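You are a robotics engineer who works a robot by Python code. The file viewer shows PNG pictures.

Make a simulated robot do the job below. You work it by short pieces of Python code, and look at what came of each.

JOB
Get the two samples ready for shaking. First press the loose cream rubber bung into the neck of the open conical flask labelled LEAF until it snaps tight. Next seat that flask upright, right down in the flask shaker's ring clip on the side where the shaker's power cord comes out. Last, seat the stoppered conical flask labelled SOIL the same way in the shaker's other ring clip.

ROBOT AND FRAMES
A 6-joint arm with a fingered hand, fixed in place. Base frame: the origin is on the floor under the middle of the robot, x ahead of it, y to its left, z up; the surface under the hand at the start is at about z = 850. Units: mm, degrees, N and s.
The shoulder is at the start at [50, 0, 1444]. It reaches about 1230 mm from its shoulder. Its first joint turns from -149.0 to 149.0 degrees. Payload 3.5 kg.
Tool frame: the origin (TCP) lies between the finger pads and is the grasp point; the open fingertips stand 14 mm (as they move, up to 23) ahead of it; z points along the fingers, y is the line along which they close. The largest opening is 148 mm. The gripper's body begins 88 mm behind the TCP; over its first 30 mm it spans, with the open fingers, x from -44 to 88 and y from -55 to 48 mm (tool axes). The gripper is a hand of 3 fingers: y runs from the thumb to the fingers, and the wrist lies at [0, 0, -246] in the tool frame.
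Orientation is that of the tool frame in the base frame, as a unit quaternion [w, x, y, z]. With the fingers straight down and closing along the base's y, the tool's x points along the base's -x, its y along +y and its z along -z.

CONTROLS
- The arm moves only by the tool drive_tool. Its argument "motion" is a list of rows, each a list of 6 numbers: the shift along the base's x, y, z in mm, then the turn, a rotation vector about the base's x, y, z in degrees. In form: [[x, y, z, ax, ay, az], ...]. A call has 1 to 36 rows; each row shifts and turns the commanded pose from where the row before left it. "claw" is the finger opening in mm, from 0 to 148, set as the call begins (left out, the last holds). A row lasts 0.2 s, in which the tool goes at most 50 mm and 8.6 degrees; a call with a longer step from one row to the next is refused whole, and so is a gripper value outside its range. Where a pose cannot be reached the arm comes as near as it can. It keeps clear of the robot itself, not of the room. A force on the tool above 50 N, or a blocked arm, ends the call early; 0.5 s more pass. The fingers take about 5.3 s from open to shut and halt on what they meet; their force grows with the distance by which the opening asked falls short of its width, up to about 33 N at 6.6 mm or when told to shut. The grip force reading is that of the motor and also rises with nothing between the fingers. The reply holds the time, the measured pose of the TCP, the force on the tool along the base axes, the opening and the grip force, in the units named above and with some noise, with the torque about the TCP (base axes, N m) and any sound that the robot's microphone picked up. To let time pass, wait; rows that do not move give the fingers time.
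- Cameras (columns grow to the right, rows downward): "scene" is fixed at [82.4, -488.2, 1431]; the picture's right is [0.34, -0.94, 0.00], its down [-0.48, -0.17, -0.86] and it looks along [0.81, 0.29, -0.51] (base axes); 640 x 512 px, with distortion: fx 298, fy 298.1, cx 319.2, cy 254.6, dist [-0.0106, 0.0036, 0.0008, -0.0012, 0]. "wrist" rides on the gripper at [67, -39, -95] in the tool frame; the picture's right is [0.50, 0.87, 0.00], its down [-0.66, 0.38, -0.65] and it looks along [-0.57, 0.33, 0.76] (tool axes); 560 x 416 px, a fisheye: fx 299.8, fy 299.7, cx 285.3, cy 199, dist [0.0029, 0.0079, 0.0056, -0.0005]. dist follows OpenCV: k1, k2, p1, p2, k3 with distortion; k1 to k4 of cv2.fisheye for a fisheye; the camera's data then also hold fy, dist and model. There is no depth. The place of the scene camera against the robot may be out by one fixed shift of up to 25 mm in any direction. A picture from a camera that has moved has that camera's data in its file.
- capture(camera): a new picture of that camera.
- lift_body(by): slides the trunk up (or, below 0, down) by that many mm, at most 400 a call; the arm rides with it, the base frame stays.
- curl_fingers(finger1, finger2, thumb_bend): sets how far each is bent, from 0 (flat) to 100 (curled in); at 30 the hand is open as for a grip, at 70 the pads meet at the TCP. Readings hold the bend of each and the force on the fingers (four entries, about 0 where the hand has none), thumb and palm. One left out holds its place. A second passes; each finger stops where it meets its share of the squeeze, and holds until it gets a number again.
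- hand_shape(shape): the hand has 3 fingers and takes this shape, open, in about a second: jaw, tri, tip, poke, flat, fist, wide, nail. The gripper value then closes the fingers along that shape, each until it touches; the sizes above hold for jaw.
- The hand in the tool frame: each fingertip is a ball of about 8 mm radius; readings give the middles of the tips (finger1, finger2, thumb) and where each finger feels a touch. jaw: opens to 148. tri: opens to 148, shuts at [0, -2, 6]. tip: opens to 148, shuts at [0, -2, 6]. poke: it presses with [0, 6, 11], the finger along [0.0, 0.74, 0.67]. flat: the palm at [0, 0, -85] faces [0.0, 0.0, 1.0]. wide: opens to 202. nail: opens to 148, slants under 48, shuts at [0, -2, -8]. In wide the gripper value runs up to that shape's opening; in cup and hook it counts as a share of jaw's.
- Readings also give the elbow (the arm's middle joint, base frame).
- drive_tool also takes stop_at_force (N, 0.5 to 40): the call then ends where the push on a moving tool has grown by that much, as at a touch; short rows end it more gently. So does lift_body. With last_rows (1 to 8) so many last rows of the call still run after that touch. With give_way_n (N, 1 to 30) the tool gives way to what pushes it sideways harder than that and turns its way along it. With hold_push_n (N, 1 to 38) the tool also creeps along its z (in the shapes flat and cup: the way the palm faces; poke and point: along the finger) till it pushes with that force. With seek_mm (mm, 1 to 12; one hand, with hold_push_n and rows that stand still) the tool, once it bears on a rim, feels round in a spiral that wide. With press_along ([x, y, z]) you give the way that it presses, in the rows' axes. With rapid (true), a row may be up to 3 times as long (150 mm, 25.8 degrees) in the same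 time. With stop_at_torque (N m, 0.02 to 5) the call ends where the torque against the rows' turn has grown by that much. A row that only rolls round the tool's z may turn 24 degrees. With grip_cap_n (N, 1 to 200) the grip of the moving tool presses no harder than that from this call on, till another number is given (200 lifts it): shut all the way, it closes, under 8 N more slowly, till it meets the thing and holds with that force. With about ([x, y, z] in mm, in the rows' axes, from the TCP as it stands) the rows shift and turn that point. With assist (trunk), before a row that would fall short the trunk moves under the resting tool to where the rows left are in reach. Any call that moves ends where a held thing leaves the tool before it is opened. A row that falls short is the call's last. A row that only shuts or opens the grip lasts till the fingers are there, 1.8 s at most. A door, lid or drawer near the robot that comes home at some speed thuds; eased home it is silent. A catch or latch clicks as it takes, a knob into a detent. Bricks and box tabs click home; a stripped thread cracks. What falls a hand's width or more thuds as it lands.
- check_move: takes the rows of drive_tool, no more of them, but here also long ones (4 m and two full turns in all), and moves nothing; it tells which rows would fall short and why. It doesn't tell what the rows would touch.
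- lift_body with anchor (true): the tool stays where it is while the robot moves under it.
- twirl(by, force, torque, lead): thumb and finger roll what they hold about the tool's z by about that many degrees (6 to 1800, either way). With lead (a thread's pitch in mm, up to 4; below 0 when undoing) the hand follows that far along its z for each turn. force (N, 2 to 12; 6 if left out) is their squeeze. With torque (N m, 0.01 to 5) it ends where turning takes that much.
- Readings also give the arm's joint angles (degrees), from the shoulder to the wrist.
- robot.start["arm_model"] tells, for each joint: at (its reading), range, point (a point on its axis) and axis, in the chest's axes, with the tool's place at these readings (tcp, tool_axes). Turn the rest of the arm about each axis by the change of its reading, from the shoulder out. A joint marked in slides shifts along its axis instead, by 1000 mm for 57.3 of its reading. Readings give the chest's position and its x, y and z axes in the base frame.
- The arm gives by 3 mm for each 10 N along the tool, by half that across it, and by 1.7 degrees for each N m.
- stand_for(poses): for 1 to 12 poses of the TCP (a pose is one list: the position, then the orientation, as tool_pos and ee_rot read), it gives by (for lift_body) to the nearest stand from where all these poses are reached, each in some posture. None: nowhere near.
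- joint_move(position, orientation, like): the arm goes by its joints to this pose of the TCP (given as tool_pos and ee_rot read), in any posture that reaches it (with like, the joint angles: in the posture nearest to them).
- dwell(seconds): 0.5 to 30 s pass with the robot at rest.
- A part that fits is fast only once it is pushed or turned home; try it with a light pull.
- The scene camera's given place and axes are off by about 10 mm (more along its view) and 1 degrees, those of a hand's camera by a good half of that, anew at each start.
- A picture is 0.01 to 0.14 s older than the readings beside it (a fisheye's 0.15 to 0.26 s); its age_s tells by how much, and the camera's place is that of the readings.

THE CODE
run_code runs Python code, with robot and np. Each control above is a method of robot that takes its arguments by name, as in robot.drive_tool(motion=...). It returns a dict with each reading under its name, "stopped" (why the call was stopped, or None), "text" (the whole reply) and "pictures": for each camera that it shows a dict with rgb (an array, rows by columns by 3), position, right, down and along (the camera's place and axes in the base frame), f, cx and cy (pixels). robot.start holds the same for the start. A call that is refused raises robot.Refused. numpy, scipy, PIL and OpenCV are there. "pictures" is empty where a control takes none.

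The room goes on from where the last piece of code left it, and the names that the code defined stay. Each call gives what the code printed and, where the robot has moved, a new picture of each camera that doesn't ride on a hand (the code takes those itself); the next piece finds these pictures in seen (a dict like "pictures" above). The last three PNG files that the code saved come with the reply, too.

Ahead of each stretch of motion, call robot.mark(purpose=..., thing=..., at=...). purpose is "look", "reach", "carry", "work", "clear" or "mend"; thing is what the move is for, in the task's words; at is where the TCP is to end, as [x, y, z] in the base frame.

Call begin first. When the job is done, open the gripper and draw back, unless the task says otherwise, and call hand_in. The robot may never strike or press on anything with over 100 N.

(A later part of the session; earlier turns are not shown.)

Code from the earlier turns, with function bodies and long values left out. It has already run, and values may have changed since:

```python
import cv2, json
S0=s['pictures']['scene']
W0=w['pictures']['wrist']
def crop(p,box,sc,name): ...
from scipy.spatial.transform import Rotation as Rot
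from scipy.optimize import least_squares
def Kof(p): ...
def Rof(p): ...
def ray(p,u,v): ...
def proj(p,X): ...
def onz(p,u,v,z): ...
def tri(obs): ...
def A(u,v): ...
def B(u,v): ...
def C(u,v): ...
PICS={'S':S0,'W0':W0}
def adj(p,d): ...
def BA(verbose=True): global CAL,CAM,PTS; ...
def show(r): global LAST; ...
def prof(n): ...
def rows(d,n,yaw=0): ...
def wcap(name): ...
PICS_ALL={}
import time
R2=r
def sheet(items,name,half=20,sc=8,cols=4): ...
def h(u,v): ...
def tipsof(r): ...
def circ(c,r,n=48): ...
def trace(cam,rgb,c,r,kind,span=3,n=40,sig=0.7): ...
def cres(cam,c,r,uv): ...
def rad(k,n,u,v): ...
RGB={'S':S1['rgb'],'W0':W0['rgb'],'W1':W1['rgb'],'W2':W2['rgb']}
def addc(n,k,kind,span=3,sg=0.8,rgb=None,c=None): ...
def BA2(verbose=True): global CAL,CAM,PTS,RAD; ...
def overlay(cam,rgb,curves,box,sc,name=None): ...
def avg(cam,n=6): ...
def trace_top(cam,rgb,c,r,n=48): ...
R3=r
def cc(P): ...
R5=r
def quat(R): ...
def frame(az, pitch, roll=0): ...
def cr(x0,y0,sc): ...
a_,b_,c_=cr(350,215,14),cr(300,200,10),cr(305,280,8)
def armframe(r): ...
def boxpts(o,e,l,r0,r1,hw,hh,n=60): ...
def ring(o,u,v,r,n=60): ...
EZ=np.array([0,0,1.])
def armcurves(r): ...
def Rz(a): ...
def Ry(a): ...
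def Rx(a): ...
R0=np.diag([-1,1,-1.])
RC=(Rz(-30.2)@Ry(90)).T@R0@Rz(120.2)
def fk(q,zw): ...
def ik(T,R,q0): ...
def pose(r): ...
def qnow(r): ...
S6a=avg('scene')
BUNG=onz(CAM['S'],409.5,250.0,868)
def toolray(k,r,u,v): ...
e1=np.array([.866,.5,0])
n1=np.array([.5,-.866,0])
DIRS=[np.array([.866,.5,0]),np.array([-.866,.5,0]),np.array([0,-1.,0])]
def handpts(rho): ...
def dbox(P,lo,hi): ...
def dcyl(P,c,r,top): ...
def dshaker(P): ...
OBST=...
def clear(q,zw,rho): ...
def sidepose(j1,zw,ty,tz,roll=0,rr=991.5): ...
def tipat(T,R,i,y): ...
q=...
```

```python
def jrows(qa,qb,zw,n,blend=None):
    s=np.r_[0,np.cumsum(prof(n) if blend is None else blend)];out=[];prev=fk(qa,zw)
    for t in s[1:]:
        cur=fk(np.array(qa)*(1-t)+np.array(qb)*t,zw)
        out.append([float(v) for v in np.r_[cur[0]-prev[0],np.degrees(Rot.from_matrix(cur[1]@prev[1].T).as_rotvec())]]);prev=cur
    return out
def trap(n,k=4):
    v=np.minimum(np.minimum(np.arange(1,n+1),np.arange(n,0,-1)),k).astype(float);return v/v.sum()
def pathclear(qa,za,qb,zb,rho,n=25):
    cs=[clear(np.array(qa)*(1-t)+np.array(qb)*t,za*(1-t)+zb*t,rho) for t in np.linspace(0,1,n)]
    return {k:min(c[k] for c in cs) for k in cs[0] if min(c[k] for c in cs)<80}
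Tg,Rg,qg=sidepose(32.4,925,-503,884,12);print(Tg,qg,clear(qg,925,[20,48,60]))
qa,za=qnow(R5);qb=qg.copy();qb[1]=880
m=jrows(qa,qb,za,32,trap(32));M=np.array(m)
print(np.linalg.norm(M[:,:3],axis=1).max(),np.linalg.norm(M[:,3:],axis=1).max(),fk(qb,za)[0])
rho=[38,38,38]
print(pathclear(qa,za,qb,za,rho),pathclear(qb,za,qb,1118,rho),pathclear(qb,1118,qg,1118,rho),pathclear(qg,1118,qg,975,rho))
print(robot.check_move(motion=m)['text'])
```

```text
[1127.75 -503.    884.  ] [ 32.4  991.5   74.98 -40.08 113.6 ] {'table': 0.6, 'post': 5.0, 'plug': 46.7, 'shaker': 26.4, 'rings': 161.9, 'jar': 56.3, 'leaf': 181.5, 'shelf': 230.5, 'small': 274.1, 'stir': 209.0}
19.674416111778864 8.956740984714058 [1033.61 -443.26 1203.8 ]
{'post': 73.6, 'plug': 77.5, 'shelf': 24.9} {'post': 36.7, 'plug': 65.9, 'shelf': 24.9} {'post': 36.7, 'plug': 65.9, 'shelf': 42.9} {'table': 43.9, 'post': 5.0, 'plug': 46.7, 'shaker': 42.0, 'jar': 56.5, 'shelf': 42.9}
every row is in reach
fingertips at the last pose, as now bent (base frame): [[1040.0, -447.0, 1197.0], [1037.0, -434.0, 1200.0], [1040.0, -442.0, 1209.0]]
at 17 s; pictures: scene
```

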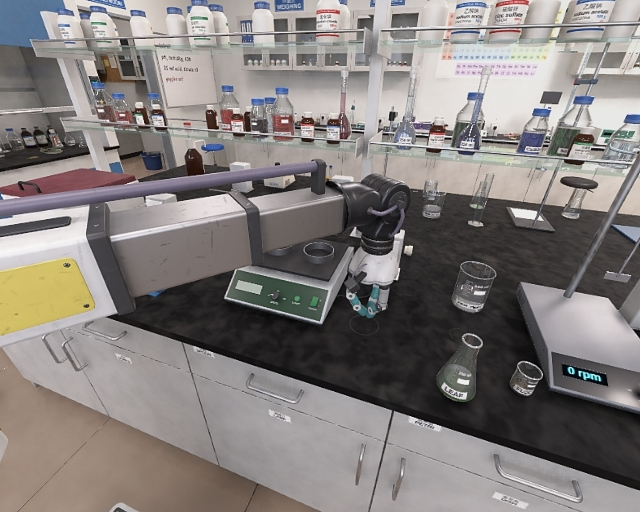

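```python
robot.mark(purpose='mend',thing='cream rubber bung that rolled behind the socket post',at=[1128,-503,885])
qb[1]=850
r=show(robot.drive_tool(motion=jrows(qa,qb,za,36,trap(36)),claw=60,grip_cap_n=5))
print(qnow(r))
assert r['stopped'] is None and abs(qnow(r)[0]-qb).max()<4
r=show(robot.lift_body(by=1118-qnow(r)[1]))
time.sleep(.3)
W7=wcap('W7');R7=r
crop(W7,(0,0,560,416),2,'a.png')
```

```text
{'stopped': None, 'clock': 25.1, 'tool_pos': [1008.8, -426.5, 1203.6], 'ee_rot': [0.525, -0.513, 0.565, -0.376], 'ft_force': [-0.7, 0.2, -0.2], 'moment': [0.01, 0.0, 0.02], 'width': 60.1, 'gripper_force': 0.0, 'finger forces': [0.0, 0.0, 0.1, 0.0, 0.2, 0.1], 'fingertips': [[32.9, 19.3, 6.2], [-32.8, 18.9, 5.9], [-0.1, -37.6, 5.2]]}
['bend: [54.0, 54.0, 54.0]', 'joint angles: [32.4, 0.0, 12.1, 11.4, 75.0, -40.1, 113.7]', "joints allow a turn about the tool's z of: [50.0, -280.0]", 'chest position: [1.6, 0.0, 1245.5]']
(array([ 32.33, 849.84,  75.06, -39.92, 113.72]), np.float64(1244.2616604045447))
{'stopped': None, 'clock': 27.0, 'tool_pos': [1009.3, -426.9, 1077.3], 'ee_rot': [0.525, -0.515, 0.566, -0.374], 'ft_force': [0.4, -0.7, 0.2], 'moment': [0.01, 0.0, -0.04], 'width': 60.1, 'gripper_force': 0.0, 'finger forces': [0.0, 0.1, 0.0, 0.1, 0.1, 0.1], 'fingertips': [[32.9, 19.3, 6.2], [-32.8, 18.9, 5.9], [-0.1, -37.6, 5.2]]}
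['bend: [54.0, 54.0, 54.0]', 'joint angles: [32.4, 0.0, 12.1, 11.4, 74.8, -40.2, 113.9]', 'chest position: [-0.4, 0.4, 1119.8]']
at 27 s; pictures: scene, a.png
```

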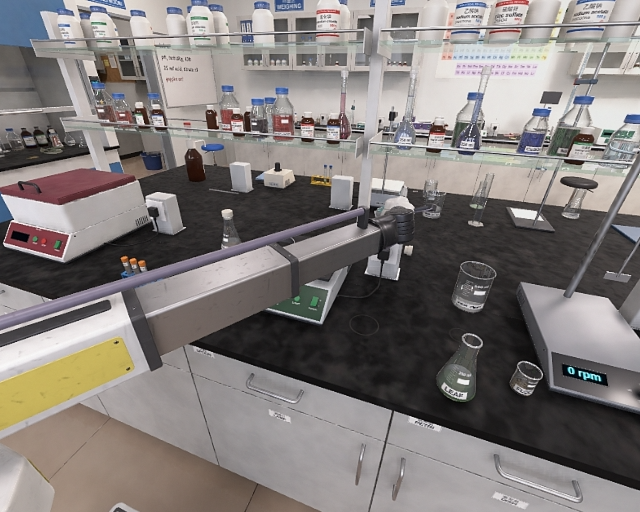

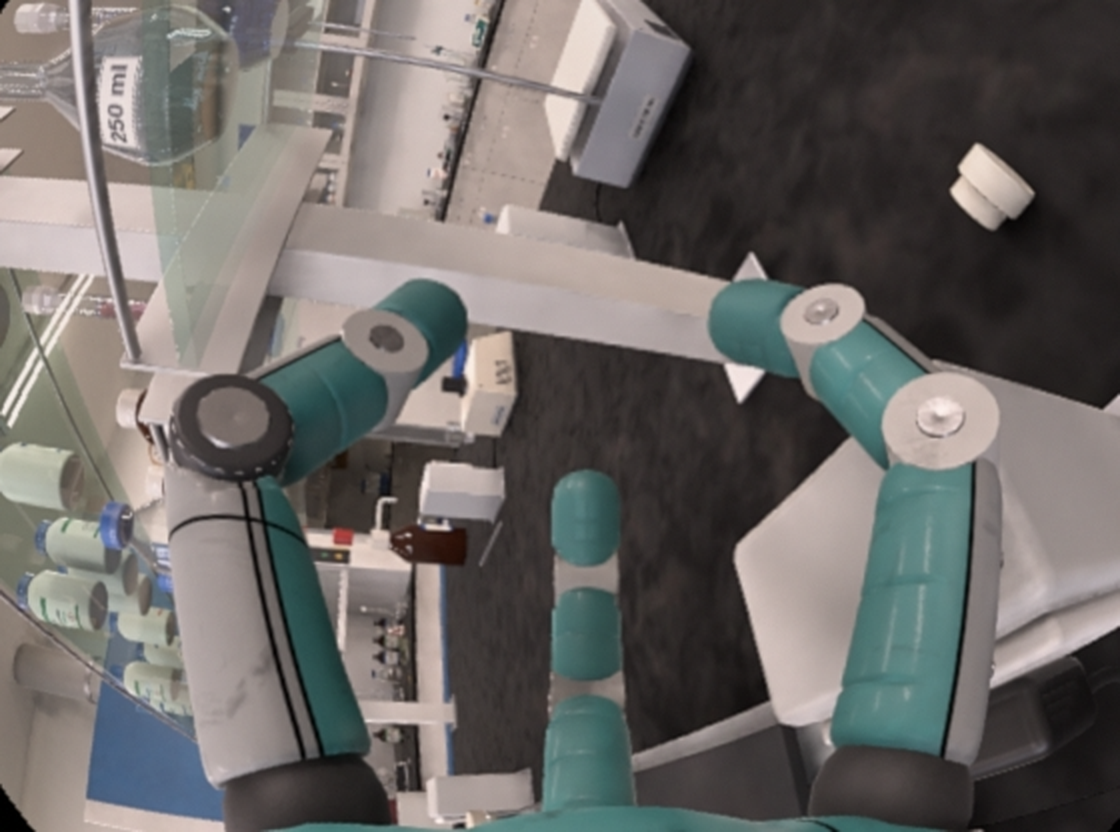

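```python
qc=qg.copy();qc[1]=990
r=show(robot.drive_tool(motion=jrows(qb,qc,1118,10)))
time.sleep(.3)
W8=wcap('W8');R8=r;print(qnow(r))
EX=np.array([1.,0,0]);EY=np.array([0,1.,0])
def aabb(lo,hi,n=40):
    P=[]
    for ax in range(3):
        o=[i for i in range(3) if i!=ax]
        for a in (lo,hi):
            for b in (lo,hi):
                for t in np.linspace(lo[ax],hi[ax],n):
                    p=np.zeros(3);p[ax]=t;p[o[0]]=a[o[0]];p[o[1]]=b[o[1]];P.append(p)
    return np.array(P)
def bungc(c,ax,hh=8,pl=12,pr=14):
    ax=np.array(ax,float);ax/=np.linalg.norm(ax);u=np.cross(ax,[.3,.1,1]);u/=np.linalg.norm(u);v=np.cross(ax,u)
    return [ring(c-ax*hh,u,v,19,40),ring(c+ax*hh,u,v,19,40),ring(c+ax*(hh+pl),u,v,pr,40)]
POST=aabb([946,-465,851],[1018,-364,1003])
for k,nm in (('W7','a.png'),('W8','b.png')):
    PICS[k]=PICS_ALL[k];CAM[k]=adj(PICS[k],CAL[6:12]);RGB[k]=PICS[k]['rgb']
    overlay(CAM[k],RGB[k],bungc(BUNG,EY)+[POST],(0,0,560,416),3,nm)
```

```text
{'stopped': None, 'clock': 29.5, 'tool_pos': [1125.6, -500.9, 1079.1], 'ee_rot': [0.524, -0.515, 0.566, -0.374], 'ft_force': [-0.2, 0.5, 0.2], 'moment': [0.01, 0.03, -0.01], 'width': 60.1, 'gripper_force': 0.1, 'finger forces': [0.0, 0.0, 0.0, 0.1, 0.0, 0.0], 'fingertips': [[32.9, 19.3, 6.2], [-32.8, 18.9, 5.9], [-0.1, -37.6, 5.2]]}
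['bend: [54.0, 54.0, 54.0]', 'joint angles: [32.4, 0.0, 15.9, 15.5, 74.7, -40.2, 113.9]', "joints allow a turn about the tool's z of: [50.0, -280.0]", 'chest position: [-0.4, 0.3, 1119.8]']
(array([ 32.37, 988.91,  74.62, -40.18, 114.05]), np.float64(1121.145007814742))
at 29 s; pictures: scene, a.png, b.png
```

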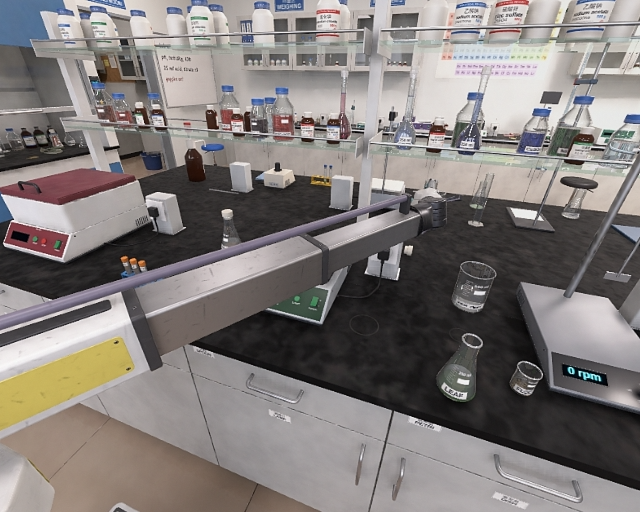

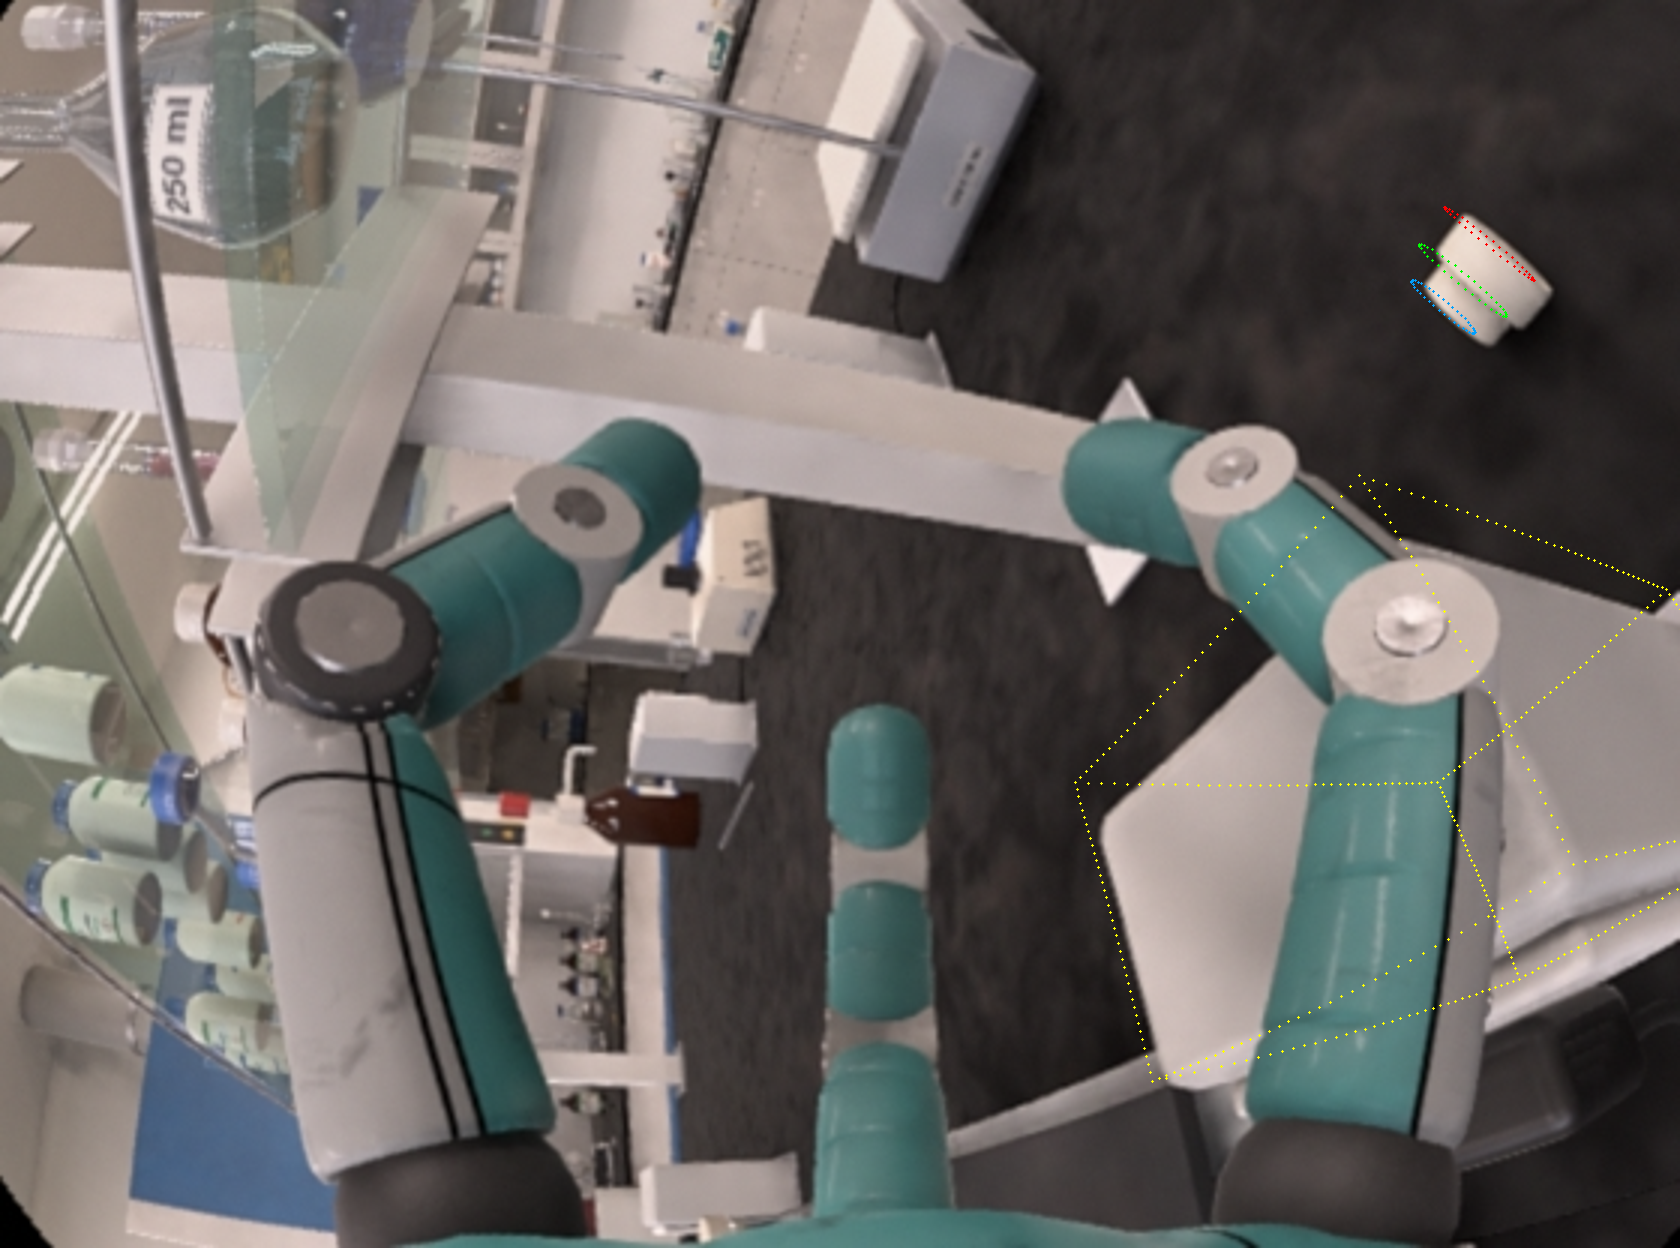

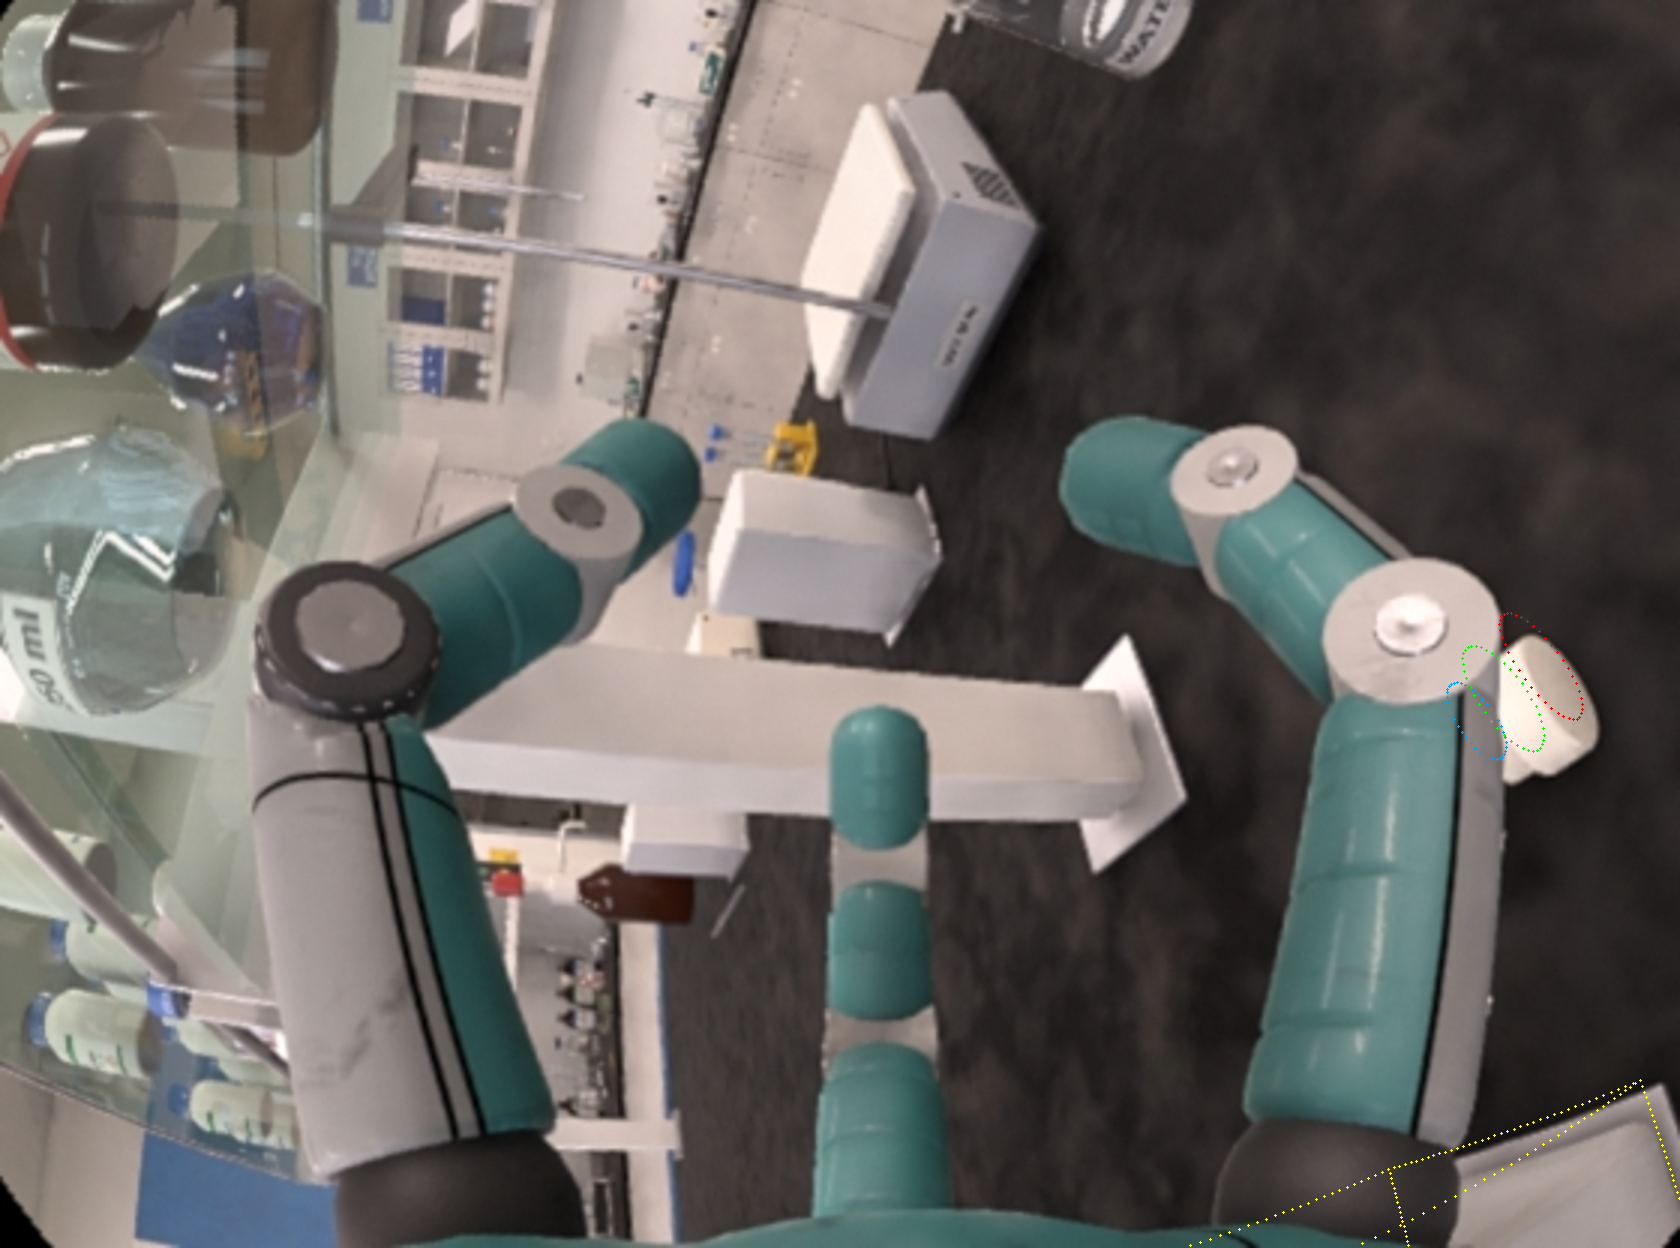

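```python
def sil_pts(rgb,seed,thr=110,excl=None):
    g=cv2.resize(rgb,None,fx=3,fy=3,interpolation=cv2.INTER_CUBIC).astype(float)
    m=((g.mean(2)>thr)&(g[...,0]>g[...,1]-3)).astype(np.uint8)
    su,sv=int(seed[0]*3+1),int(seed[1]*3+1)
    n,lab=cv2.connectedComponents(m);mm=(lab==lab[sv,su]).astype(np.uint8)
    c=max(cv2.findContours(mm,cv2.RETR_EXTERNAL,cv2.CHAIN_APPROX_NONE)[0],key=len)[:,0].astype(float)
    c=(c+.5)/3-.5
    if excl: c=c[excl(c)]
    return c[::max(1,len(c)//80)]
def sil_res(cam,c,ax,uv,hh=8,pl=12,pr=14):
    ax=np.array(ax,float);ax/=np.linalg.norm(ax);a,b,d=bungc(np.array(c),ax,hh,pl,pr)
    H1=cv2.convexHull(proj(cam,np.r_[a,b]).astype(np.float32));H2=cv2.convexHull(proj(cam,np.r_[d,d-ax*pl]).astype(np.float32))
    return np.array([max(cv2.pointPolygonTest(H1,(float(u),float(v)),True),cv2.pointPolygonTest(H2,(float(u),float(v)),True)) for u,v in uv])
def ls(f,x0,step):
    x0=np.array(x0,float)
    def jac(x): return np.stack([(f(x+d)-f(x-d))/(2*d.sum()) for d in np.diag(np.ones(len(x))*step)],1)
    return least_squares(f,x0,jac=jac,loss='soft_l1',f_scale=.5,max_nfev=40)
uv7=sil_pts(RGB['W7'],(497,92));uv8=sil_pts(RGB['W8'],(517,235),excl=lambda c:(c[:,0]>504)&(c[:,1]>205)&(c[:,1]<265))
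axy=lambda a:Rz(a)@EY
F=ls(lambda x:np.r_[sil_res(CAM['W7'],x[:3],axy(x[3]),uv7,*x[4:]),sil_res(CAM['W8'],x[:3],axy(x[3]),uv8,*x[4:])],[1127,-491,868,0,8,12,14],.1);print(F.x,F.fun.std())
for k,uv in (('W7',uv7),('W8',uv8)):
    G=ls(lambda x:sil_res(CAM[k],[x[0],x[1],868],axy(x[2]),uv,*F.x[4:]),[1127,-491,0],.1);print(k,G.x,G.fun.std())
t3=lambda u,v:((u+.5)/3-.5,(v+.5)/3-.5)
print('plate corner',onz(CAM['W8'],*t3(1662,1086),851),tri([(CAM['W8'],*t3(1662,1086)),(CAM['S'],*a_(703,745))]))
print('topBL',onz(CAM['W7'],*t3(1099,822),1001),'topFR',onz(CAM['W7'],*t3(1578,885),1001))
print('postplate',tri([(CAM['W8'],*t3(1127,634)),(CAM['W7'],*t3(1127,377))]),tri([(CAM['W8'],*t3(1095,873)),(CAM['W7'],*t3(1109,605))]))
```

```text
[1126.75 -492.67  870.69   -3.      7.34   12.85   14.59] 0.31953393459837004
W7 [1128.86 -492.32   -3.69] 0.3113696048291893
W8 [1127.43 -491.74   -3.18] 0.26633605301388635
plate corner [1013.8  -470.81  851.  ] (array([1014.6, -470.8,  855.3]), [1.8, 1.8])
topBL [1006.27 -366.3  1001.  ] topFR [ 943.42 -463.46 1001.  ]
postplate (array([1287.1, -321.3,  854.6]), [0.3, 0.3]) (array([1195.1, -241.6,  853.3]), [0.3, 0.3])
at 29 s; pictures: none, as the robot has not moved
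```

```python
BUNG=np.array([1127.5,-492.3,869.5])
OBST['table']=lambda P:dbox(P,[490,-3000,0],[2000,3000,850.5]);OBST['post']=lambda P:dbox(P,[942,-465.5,800],[1011,-363,1004])
for j1 in (32.4,32.7):
  for zw in (935,945,955):
    for ty,roll in ((-498,8),(-502,12)):
        T,R,q=sidepose(j1,zw,ty,883,roll,990)
        s1,p1=tipat(T,R,0,-507);s2,p2=tipat(T,R,1,-477);s3,p3=tipat(T,R,1,-464)
        rho=[max(tipat(T,R,0,-518)[0],10),tipat(T,R,1,-457)[0],60];c=clear(q,zw,rho)
        print(j1,zw,ty,roll,'pinch',(p1-BUNG)[[0,2]].round(0),(p2-BUNG)[[0,2]].round(0),(p3-BUNG)[[0,2]].round(0),np.round([s1,s2,s3]),np.round(rho),{k:v for k,v in c.items() if v<30})
print(pathclear(qc,1118,qc,985,[38]*3))
```

```text
32.4 935 -498 8 pinch [2. 5.] [-2.  4.] [-5. -1.] [12. 22. 37.] [26. 44. 60.] {'table': 1.0, 'post': 2.6, 'shaker': 29.6}
32.4 935 -502 12 pinch [2. 7.] [-2.  4.] [-4.  0.] [ 8. 26. 40.] [22. 47. 60.] {'table': -0.2, 'post': 4.3, 'shaker': 29.6}
32.4 945 -498 8 pinch [-1.  5.] [-5.  4.] [-8. -1.] [12. 22. 37.] [26. 44. 60.] {'table': 3.1, 'post': 2.7}
32.4 945 -502 12 pinch [-0.  7.] [-5.  4.] [-7.  0.] [ 8. 26. 40.] [22. 47. 60.] {'table': 2.2, 'post': 4.3}
32.4 955 -498 8 pinch [-4.  5.] [-9.  4.] [-12.  -1.] [12. 22. 37.] [26. 45. 60.] {'table': 4.2, 'post': 2.7}
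32.4 955 -502 12 pinch [-4.  7.] [-8.  4.] [-11.  -0.] [ 7. 26. 40.] [22. 47. 60.] {'table': 4.0, 'post': 4.3}
32.7 935 -498 8 pinch [-1.  5.] [-6.  4.] [-9. -1.] [12. 22. 37.] [26. 44. 60.] {'table': 1.0, 'post': 4.7}
32.7 935 -502 12 pinch [-1.  7.] [-6.  4.] [-8.  0.] [ 8. 26. 40.] [22. 47. 60.] {'table': -0.2, 'post': 6.3}
32.7 945 -498 8 pinch [-4.  5.] [-9.  4.] [-12.  -1.] [12. 22. 37.] [26. 44. 60.] {'table': 3.0, 'post': 4.1}
32.7 945 -502 12 pinch [-4.  7.] [-9.  4.] [-12.   0.] [ 8. 26. 40.] [22. 47. 60.] {'table': 2.1, 'post': 5.4}
32.7 955 -498 8 pinch [-7.  5.] [-12.   4.] [-16.  -1.] [12. 22. 37.] [26. 45. 60.] {'table': 4.1, 'post': 3.1}
32.7 955 -502 12 pinch [-7.  7.] [-12.   4.] [-15.  -0.] [ 8. 26. 40.] [22. 48. 60.] {'table': 4.0, 'post': 5.3}
{'table': 52.4, 'post': 4.4, 'plug': 45.9, 'shaker': 45.9, 'jar': 58.6, 'shelf': 42.9}
at 29 s; pictures: none, as the robot has not moved
```

```python
Tg,Rg,qg=sidepose(32.45,942,-502,886,12,990)
r=show(robot.drive_tool(motion=jrows(qc,qg,1118,3)))
r=show(robot.curl_fingers(finger1=59,finger2=49,thumb_bend=48))
print(qnow(r),qg,Tg)
r=show(robot.lift_body(by=925-r['tool_pos'][2],stop_at_force=4))
time.sleep(.3)
W9=wcap('W9');R9=r;print(qnow(r),tipsof(r))
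def addw(k): PICS[k]=PICS_ALL[k];CAM[k]=adj(PICS[k],CAL[6:12]);RGB[k]=PICS[k]['rgb']
addw('W9');POST=aabb([944,-465,851],[1010,-364,1003])
overlay(CAM['W9'],RGB['W9'],bungc(BUNG,axy(-3),7.4,12.8,14.5)+[POST,tipsof(r)],(0,0,560,416),3,'a.png');
```

```text
{'stopped': None, 'clock': 30.5, 'tool_pos': [1122.9, -500.4, 1063.1], 'ee_rot': [0.507, -0.53, 0.577, -0.359], 'ft_force': [0.3, 0.2, 0.4], 'moment': [0.01, -0.03, 0.02], 'width': 60.1, 'gripper_force': 0.0, 'finger forces': [0.1, 0.0, 0.0, 0.1, 0.0, 0.0], 'fingertips': [[32.9, 19.3, 6.2], [-32.8, 18.9, 5.9], [-0.1, -37.6, 5.2]]}
['bend: [54.0, 54.0, 54.0]', 'joint angles: [32.5, 0.0, 15.9, 15.6, 69.9, -41.5, 117.5]', "joints allow a turn about the tool's z of: [50.0, -290.0]", 'chest position: [-0.3, 0.4, 1119.6]']
{'stopped': None, 'clock': 31.5, 'tool_pos': [1122.9, -500.4, 1063.0], 'ee_rot': [0.507, -0.53, 0.577, -0.359], 'ft_force': [0.6, -0.1, -0.4], 'moment': [-0.03, -0.03, 0.01], 'width': 53.6, 'gripper_force': 0.0, 'finger forces': [0.0, 0.0, 0.0, 0.0, 0.1, 0.0], 'fingertips': [[26.1, 15.1, 6.9], [-39.2, 22.8, 5.3], [-0.3, -47.3, 7.6]]}
['mean force: [0.19, 0.09, -0.12]', 'bend: [58.0, 49.0, 49.0]', 'joint angles: [32.5, 0.0, 15.9, 15.6, 69.9, -41.5, 117.5]', 'chest position: [-0.4, 0.3, 1119.5]']
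(array([ 32.42, 989.85,  69.87, -41.47, 117.49]), np.float64(1119.0082822960333)) [ 32.45 990.    69.78 -41.26 117.48] [1122.87 -502.    886.  ]
{'stopped': None, 'clock': 40.7, 'tool_pos': [1122.3, -501.6, 924.4], 'ee_rot': [0.507, -0.53, 0.577, -0.36], 'ft_force': [0.4, -0.5, 1.2], 'moment': [-0.01, 0.0, 0.0], 'width': 52.8, 'gripper_force': 0.1, 'finger forces': [0.1, 0.1, 0.0, 0.0, 0.0, 0.1], 'fingertips': [[25.1, 15.2, 5.8], [-40.6, 24.1, 6.4], [-0.3, -47.3, 7.6]]}
['bend: [58.0, 49.0, 49.0]', 'joint angles: [32.5, 0.0, 15.9, 15.6, 69.8, -41.5, 117.5]', 'chest position: [0.3, 1.2, 981.0]']
(array([ 32.48, 989.75,  69.94, -41.45, 117.36]), np.float64(980.1914576832273)) [[1126.05 -522.67  903.5 ]
 [1119.48 -456.86  908.25]
 [1141.28 -508.87  967.78]]
at 41 s; pictures: scene, a.png
```

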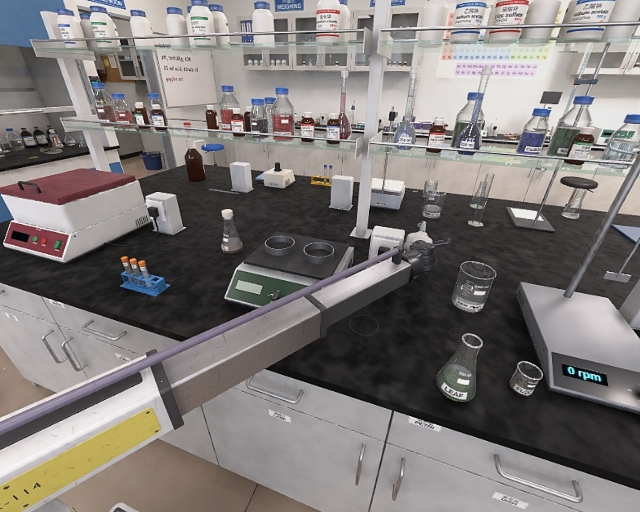

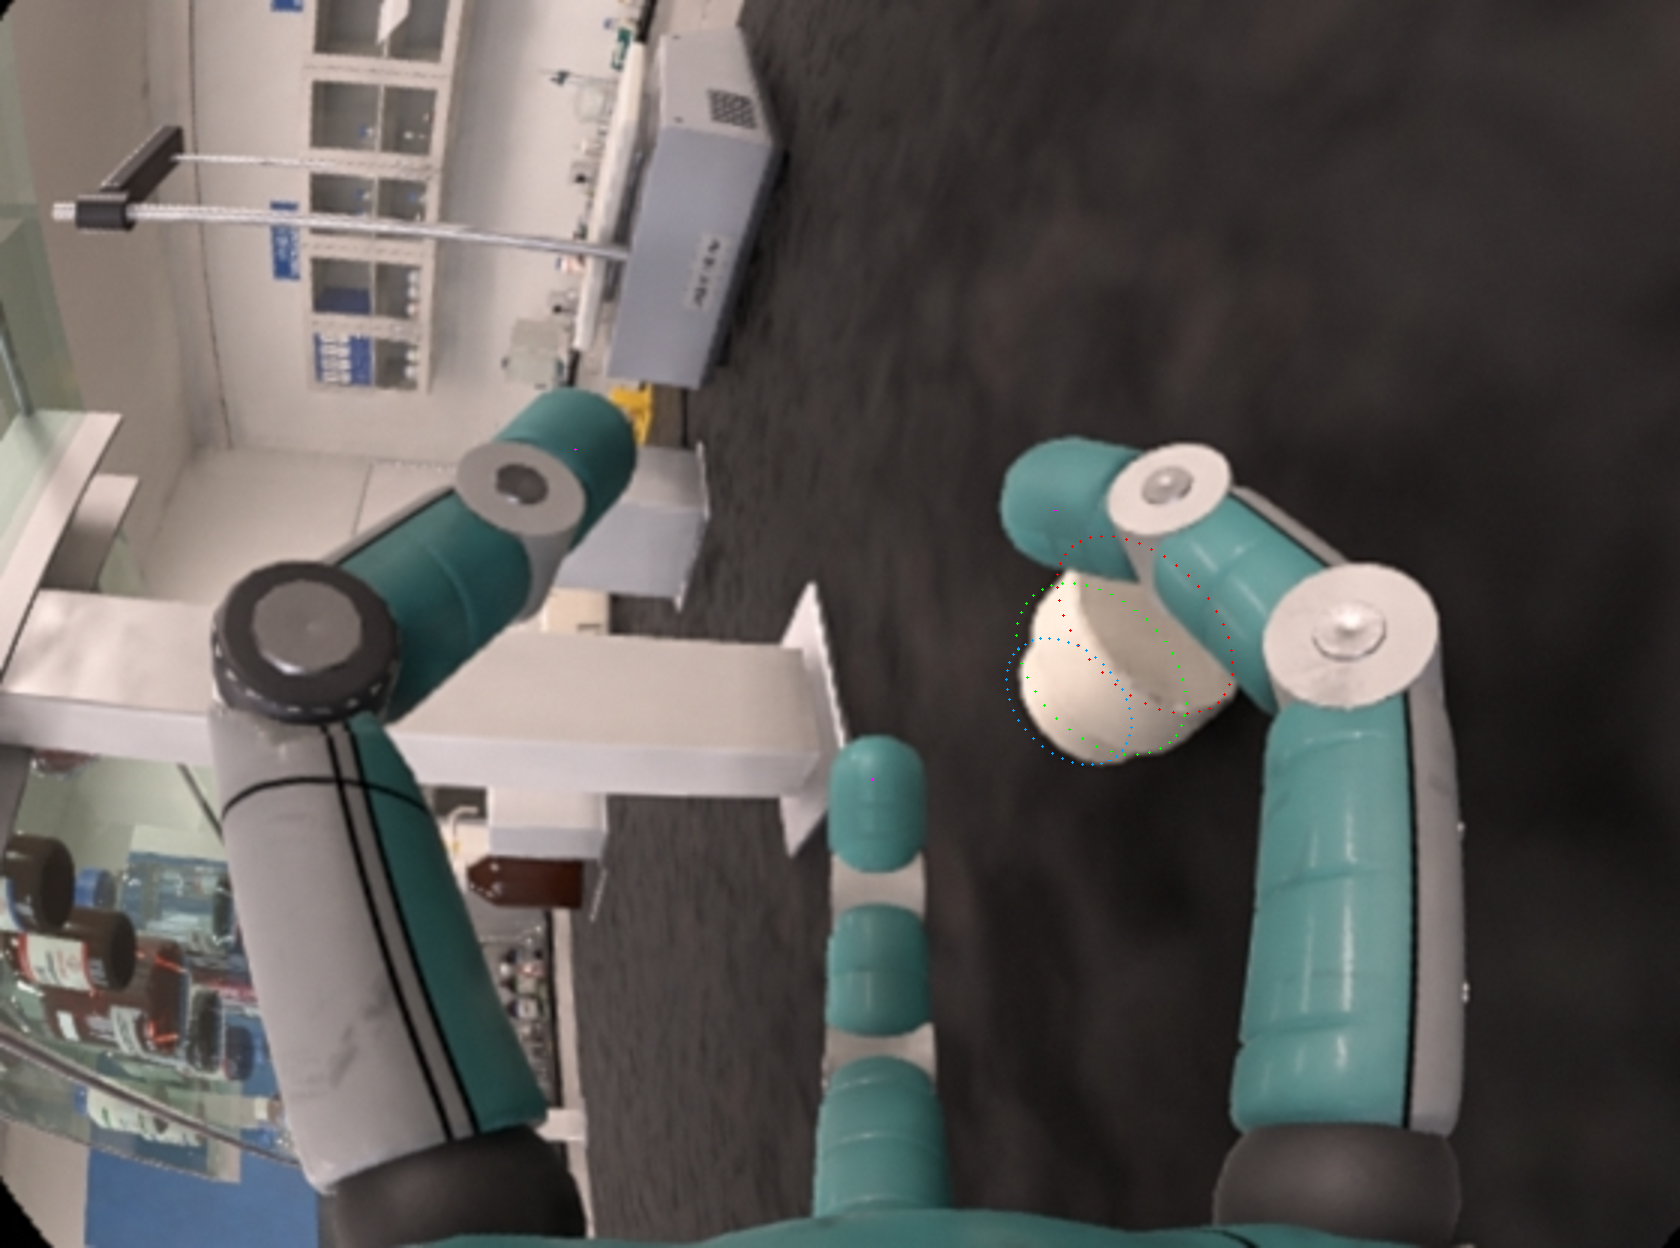

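```python
r=show(robot.lift_body(by=885-r['tool_pos'][2],stop_at_force=3))
time.sleep(.3)
W10=wcap('W10');R10=r;print(qnow(r),tipsof(r));addw('W10')
BUNG[2]=868
overlay(CAM['W10'],RGB['W10'],bungc(BUNG,axy(-3),7.4,12.8,14.5)+[POST,tipsof(r)],(180,90,480,310),5,'a.png');
```

```text
{'stopped': None, 'clock': 43.8, 'tool_pos': [1122.7, -501.4, 885.8], 'ee_rot': [0.508, -0.53, 0.577, -0.36], 'ft_force': [-0.8, 0.9, 0.7], 'moment': [-0.02, 0.07, 0.02], 'width': 51.8, 'gripper_force': 0.0, 'finger forces': [0.6, 0.0, 0.0, 0.1, 0.1, 0.0], 'fingertips': [[25.2, 14.0, 6.8], [-40.6, 24.1, 6.4], [-0.3, -47.3, 7.6]]}
['bend: [59.0, 49.0, 49.0]', 'touch: [[49.9, 37.3, -39.1], -, -]', 'joint angles: [32.5, 0.0, 15.9, 15.6, 69.9, -41.5, 117.4]', 'chest position: [0.0, 0.7, 941.1]']
(array([ 32.47, 990.07,  70.06, -41.47, 117.31]), np.float64(941.2859000512235)) [[1127.76 -522.63  865.78]
 [1119.87 -456.65  869.7 ]
 [1141.63 -508.7   929.2 ]]
at 44 s; pictures: scene, a.png
```

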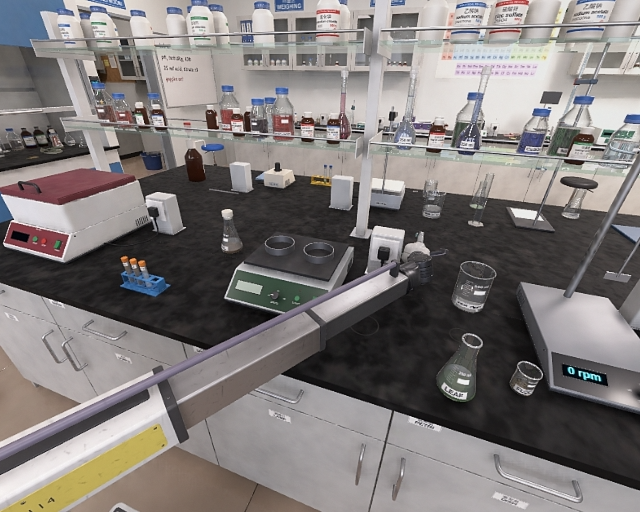

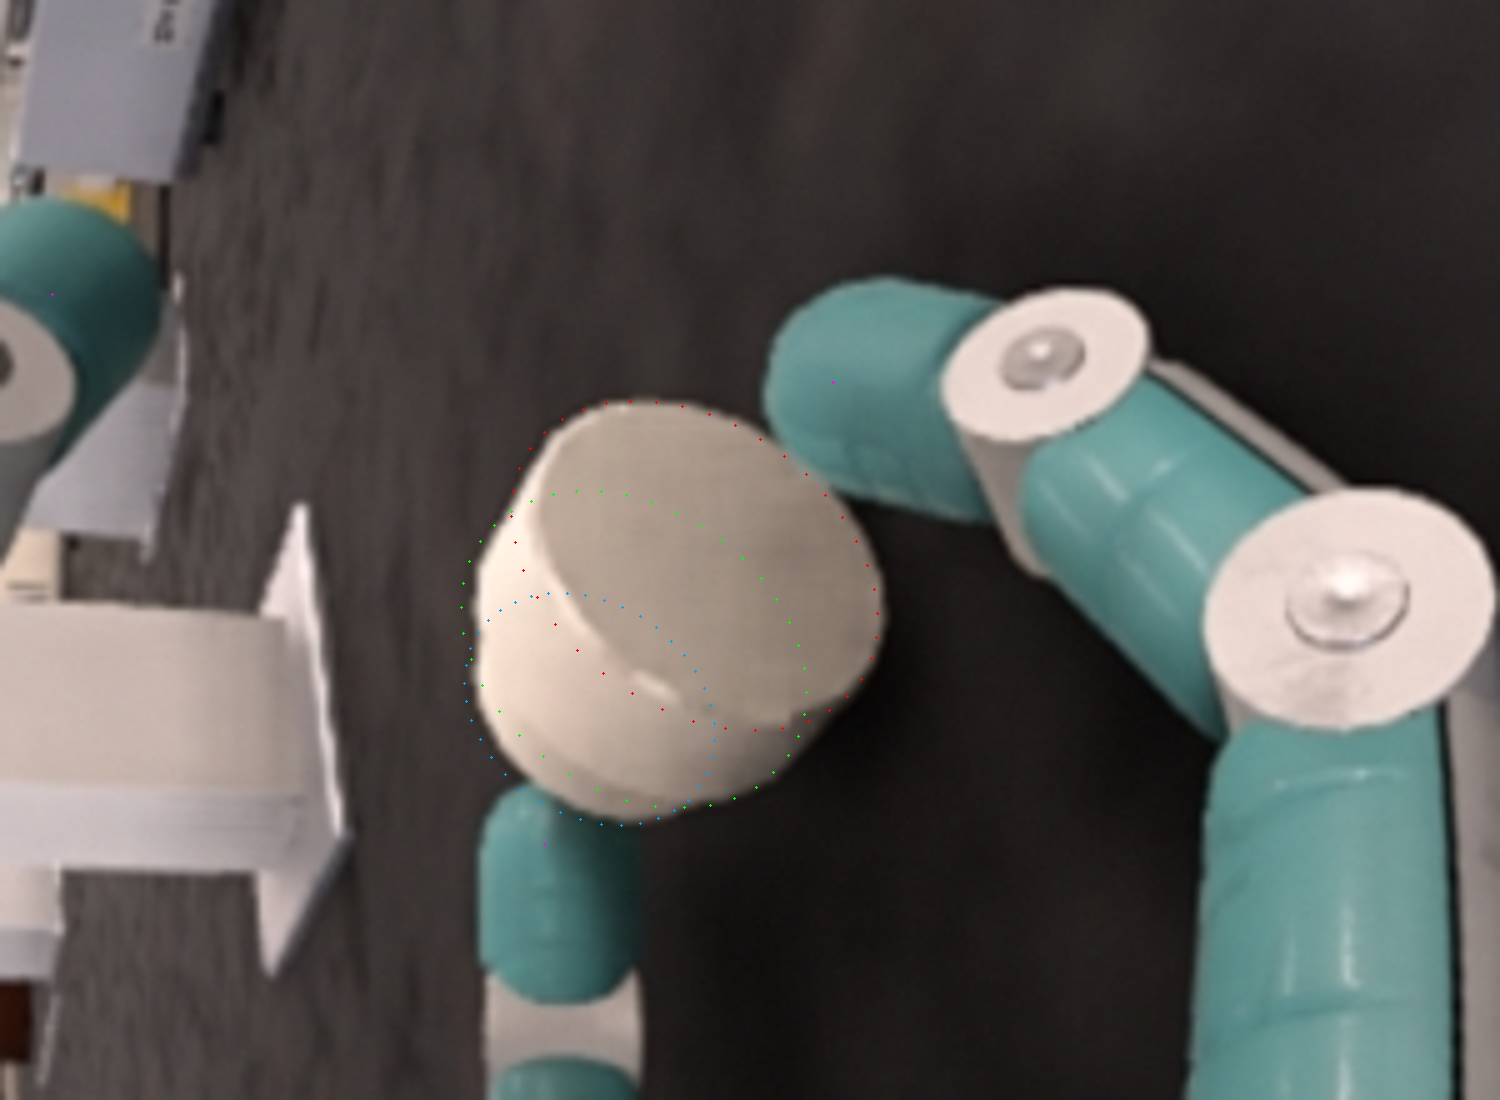

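```python
T,R=pose(r);print('table touch',T+R@[49.9,37.3,-39.1])
r=show(robot.curl_fingers(finger1=67,finger2=55))
time.sleep(.3)
wcap('W11');R11=r;print(tipsof(r));addw('W11')
overlay(CAM['W11'],RGB['W11'],bungc(BUNG,axy(-3),7.4,12.8,14.5)+[POST,tipsof(r)],(180,90,480,310),4,'a.png');
```

```text
table touch [1079.57 -548.18  848.91]
{'stopped': None, 'clock': 45.0, 'tool_pos': [1122.8, -501.3, 885.8], 'ee_rot': [0.508, -0.53, 0.577, -0.36], 'ft_force': [-0.4, -0.6, 0.2], 'moment': [-0.01, 0.02, 0.02], 'width': 50.1, 'gripper_force': 0.1, 'finger forces': [0.0, 0.1, 0.0, 0.0, 0.1, 0.0], 'fingertips': [[21.9, 12.8, 6.0], [-31.2, 18.2, 6.0], [-0.3, -47.3, 7.6]]}
['mean force: [0.04, 0.08, 0.06]', 'bend: [60.0, 55.0, 49.0]', 'joint angles: [32.4, 0.0, 15.9, 15.6, 70.0, -41.5, 117.4]', 'chest position: [0.0, 0.7, 941.1]']
[[1127.13 -519.63  867.78]
 [1121.75 -466.83  873.48]
 [1141.73 -508.6   929.2 ]]
at 45 s; pictures: scene, a.png
```

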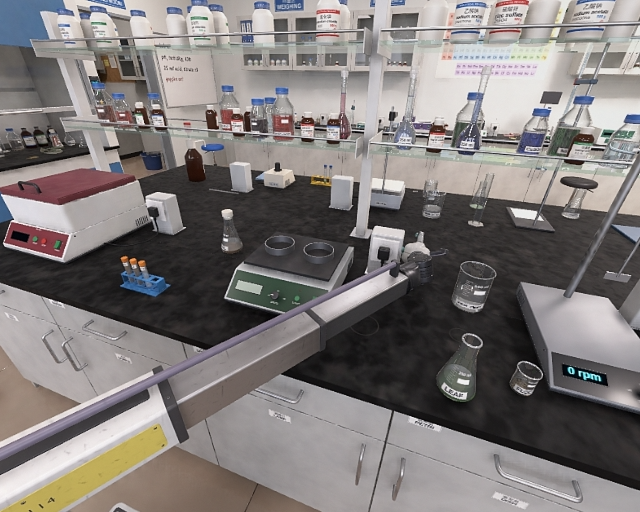

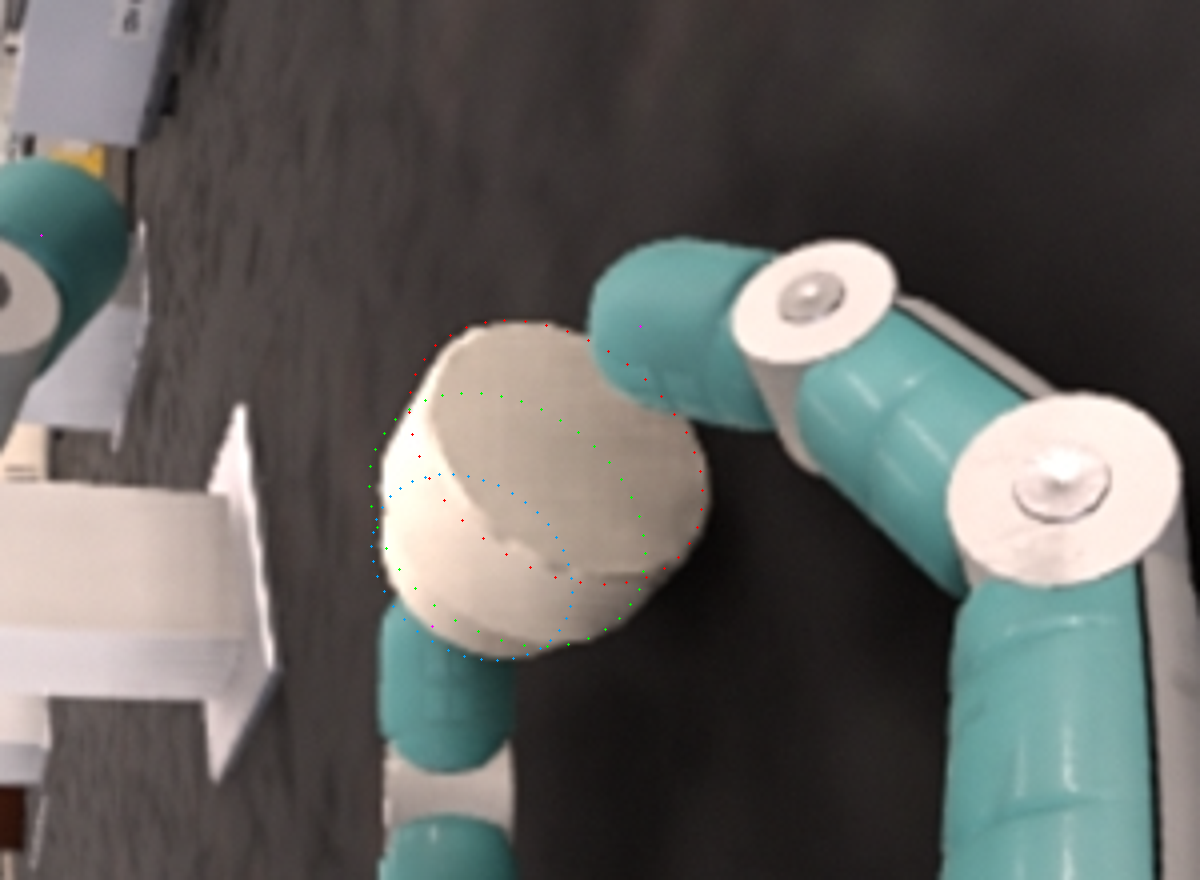

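```python
r=show(robot.curl_fingers(finger1=68,finger2=60))
time.sleep(.3)
wcap('W11');R11=r;print(tipsof(r));addw('W11')
overlay(CAM['W11'],RGB['W11'],bungc(BUNG,axy(-3),7.4,12.8,14.5)+[POST,tipsof(r)],(180,90,480,310),4,'a.png');
```

```text
{'stopped': None, 'clock': 46.3, 'tool_pos': [1122.9, -501.3, 885.8], 'ee_rot': [0.508, -0.53, 0.577, -0.36], 'ft_force': [0.3, 0.2, 0.6], 'moment': [-0.01, 0.04, -0.02], 'width': 45.6, 'gripper_force': 0.0, 'finger forces': [0.1, 0.0, 0.0, 0.1, 0.1, 0.0], 'fingertips': [[17.0, 9.8, 5.9], [-26.1, 15.3, 5.9], [-0.3, -47.3, 7.6]]}
['mean force: [-0.36, 0.1, -0.18]', 'bend: [64.0, 58.0, 49.0]', 'joint angles: [32.4, 0.0, 15.9, 15.6, 70.0, -41.5, 117.4]', 'chest position: [0.0, 0.7, 941.1]']
[[1127.49 -515.4   871.66]
 [1122.85 -472.35  875.23]
 [1141.83 -508.6   929.2 ]]
at 46 s; pictures: scene, a.png
```

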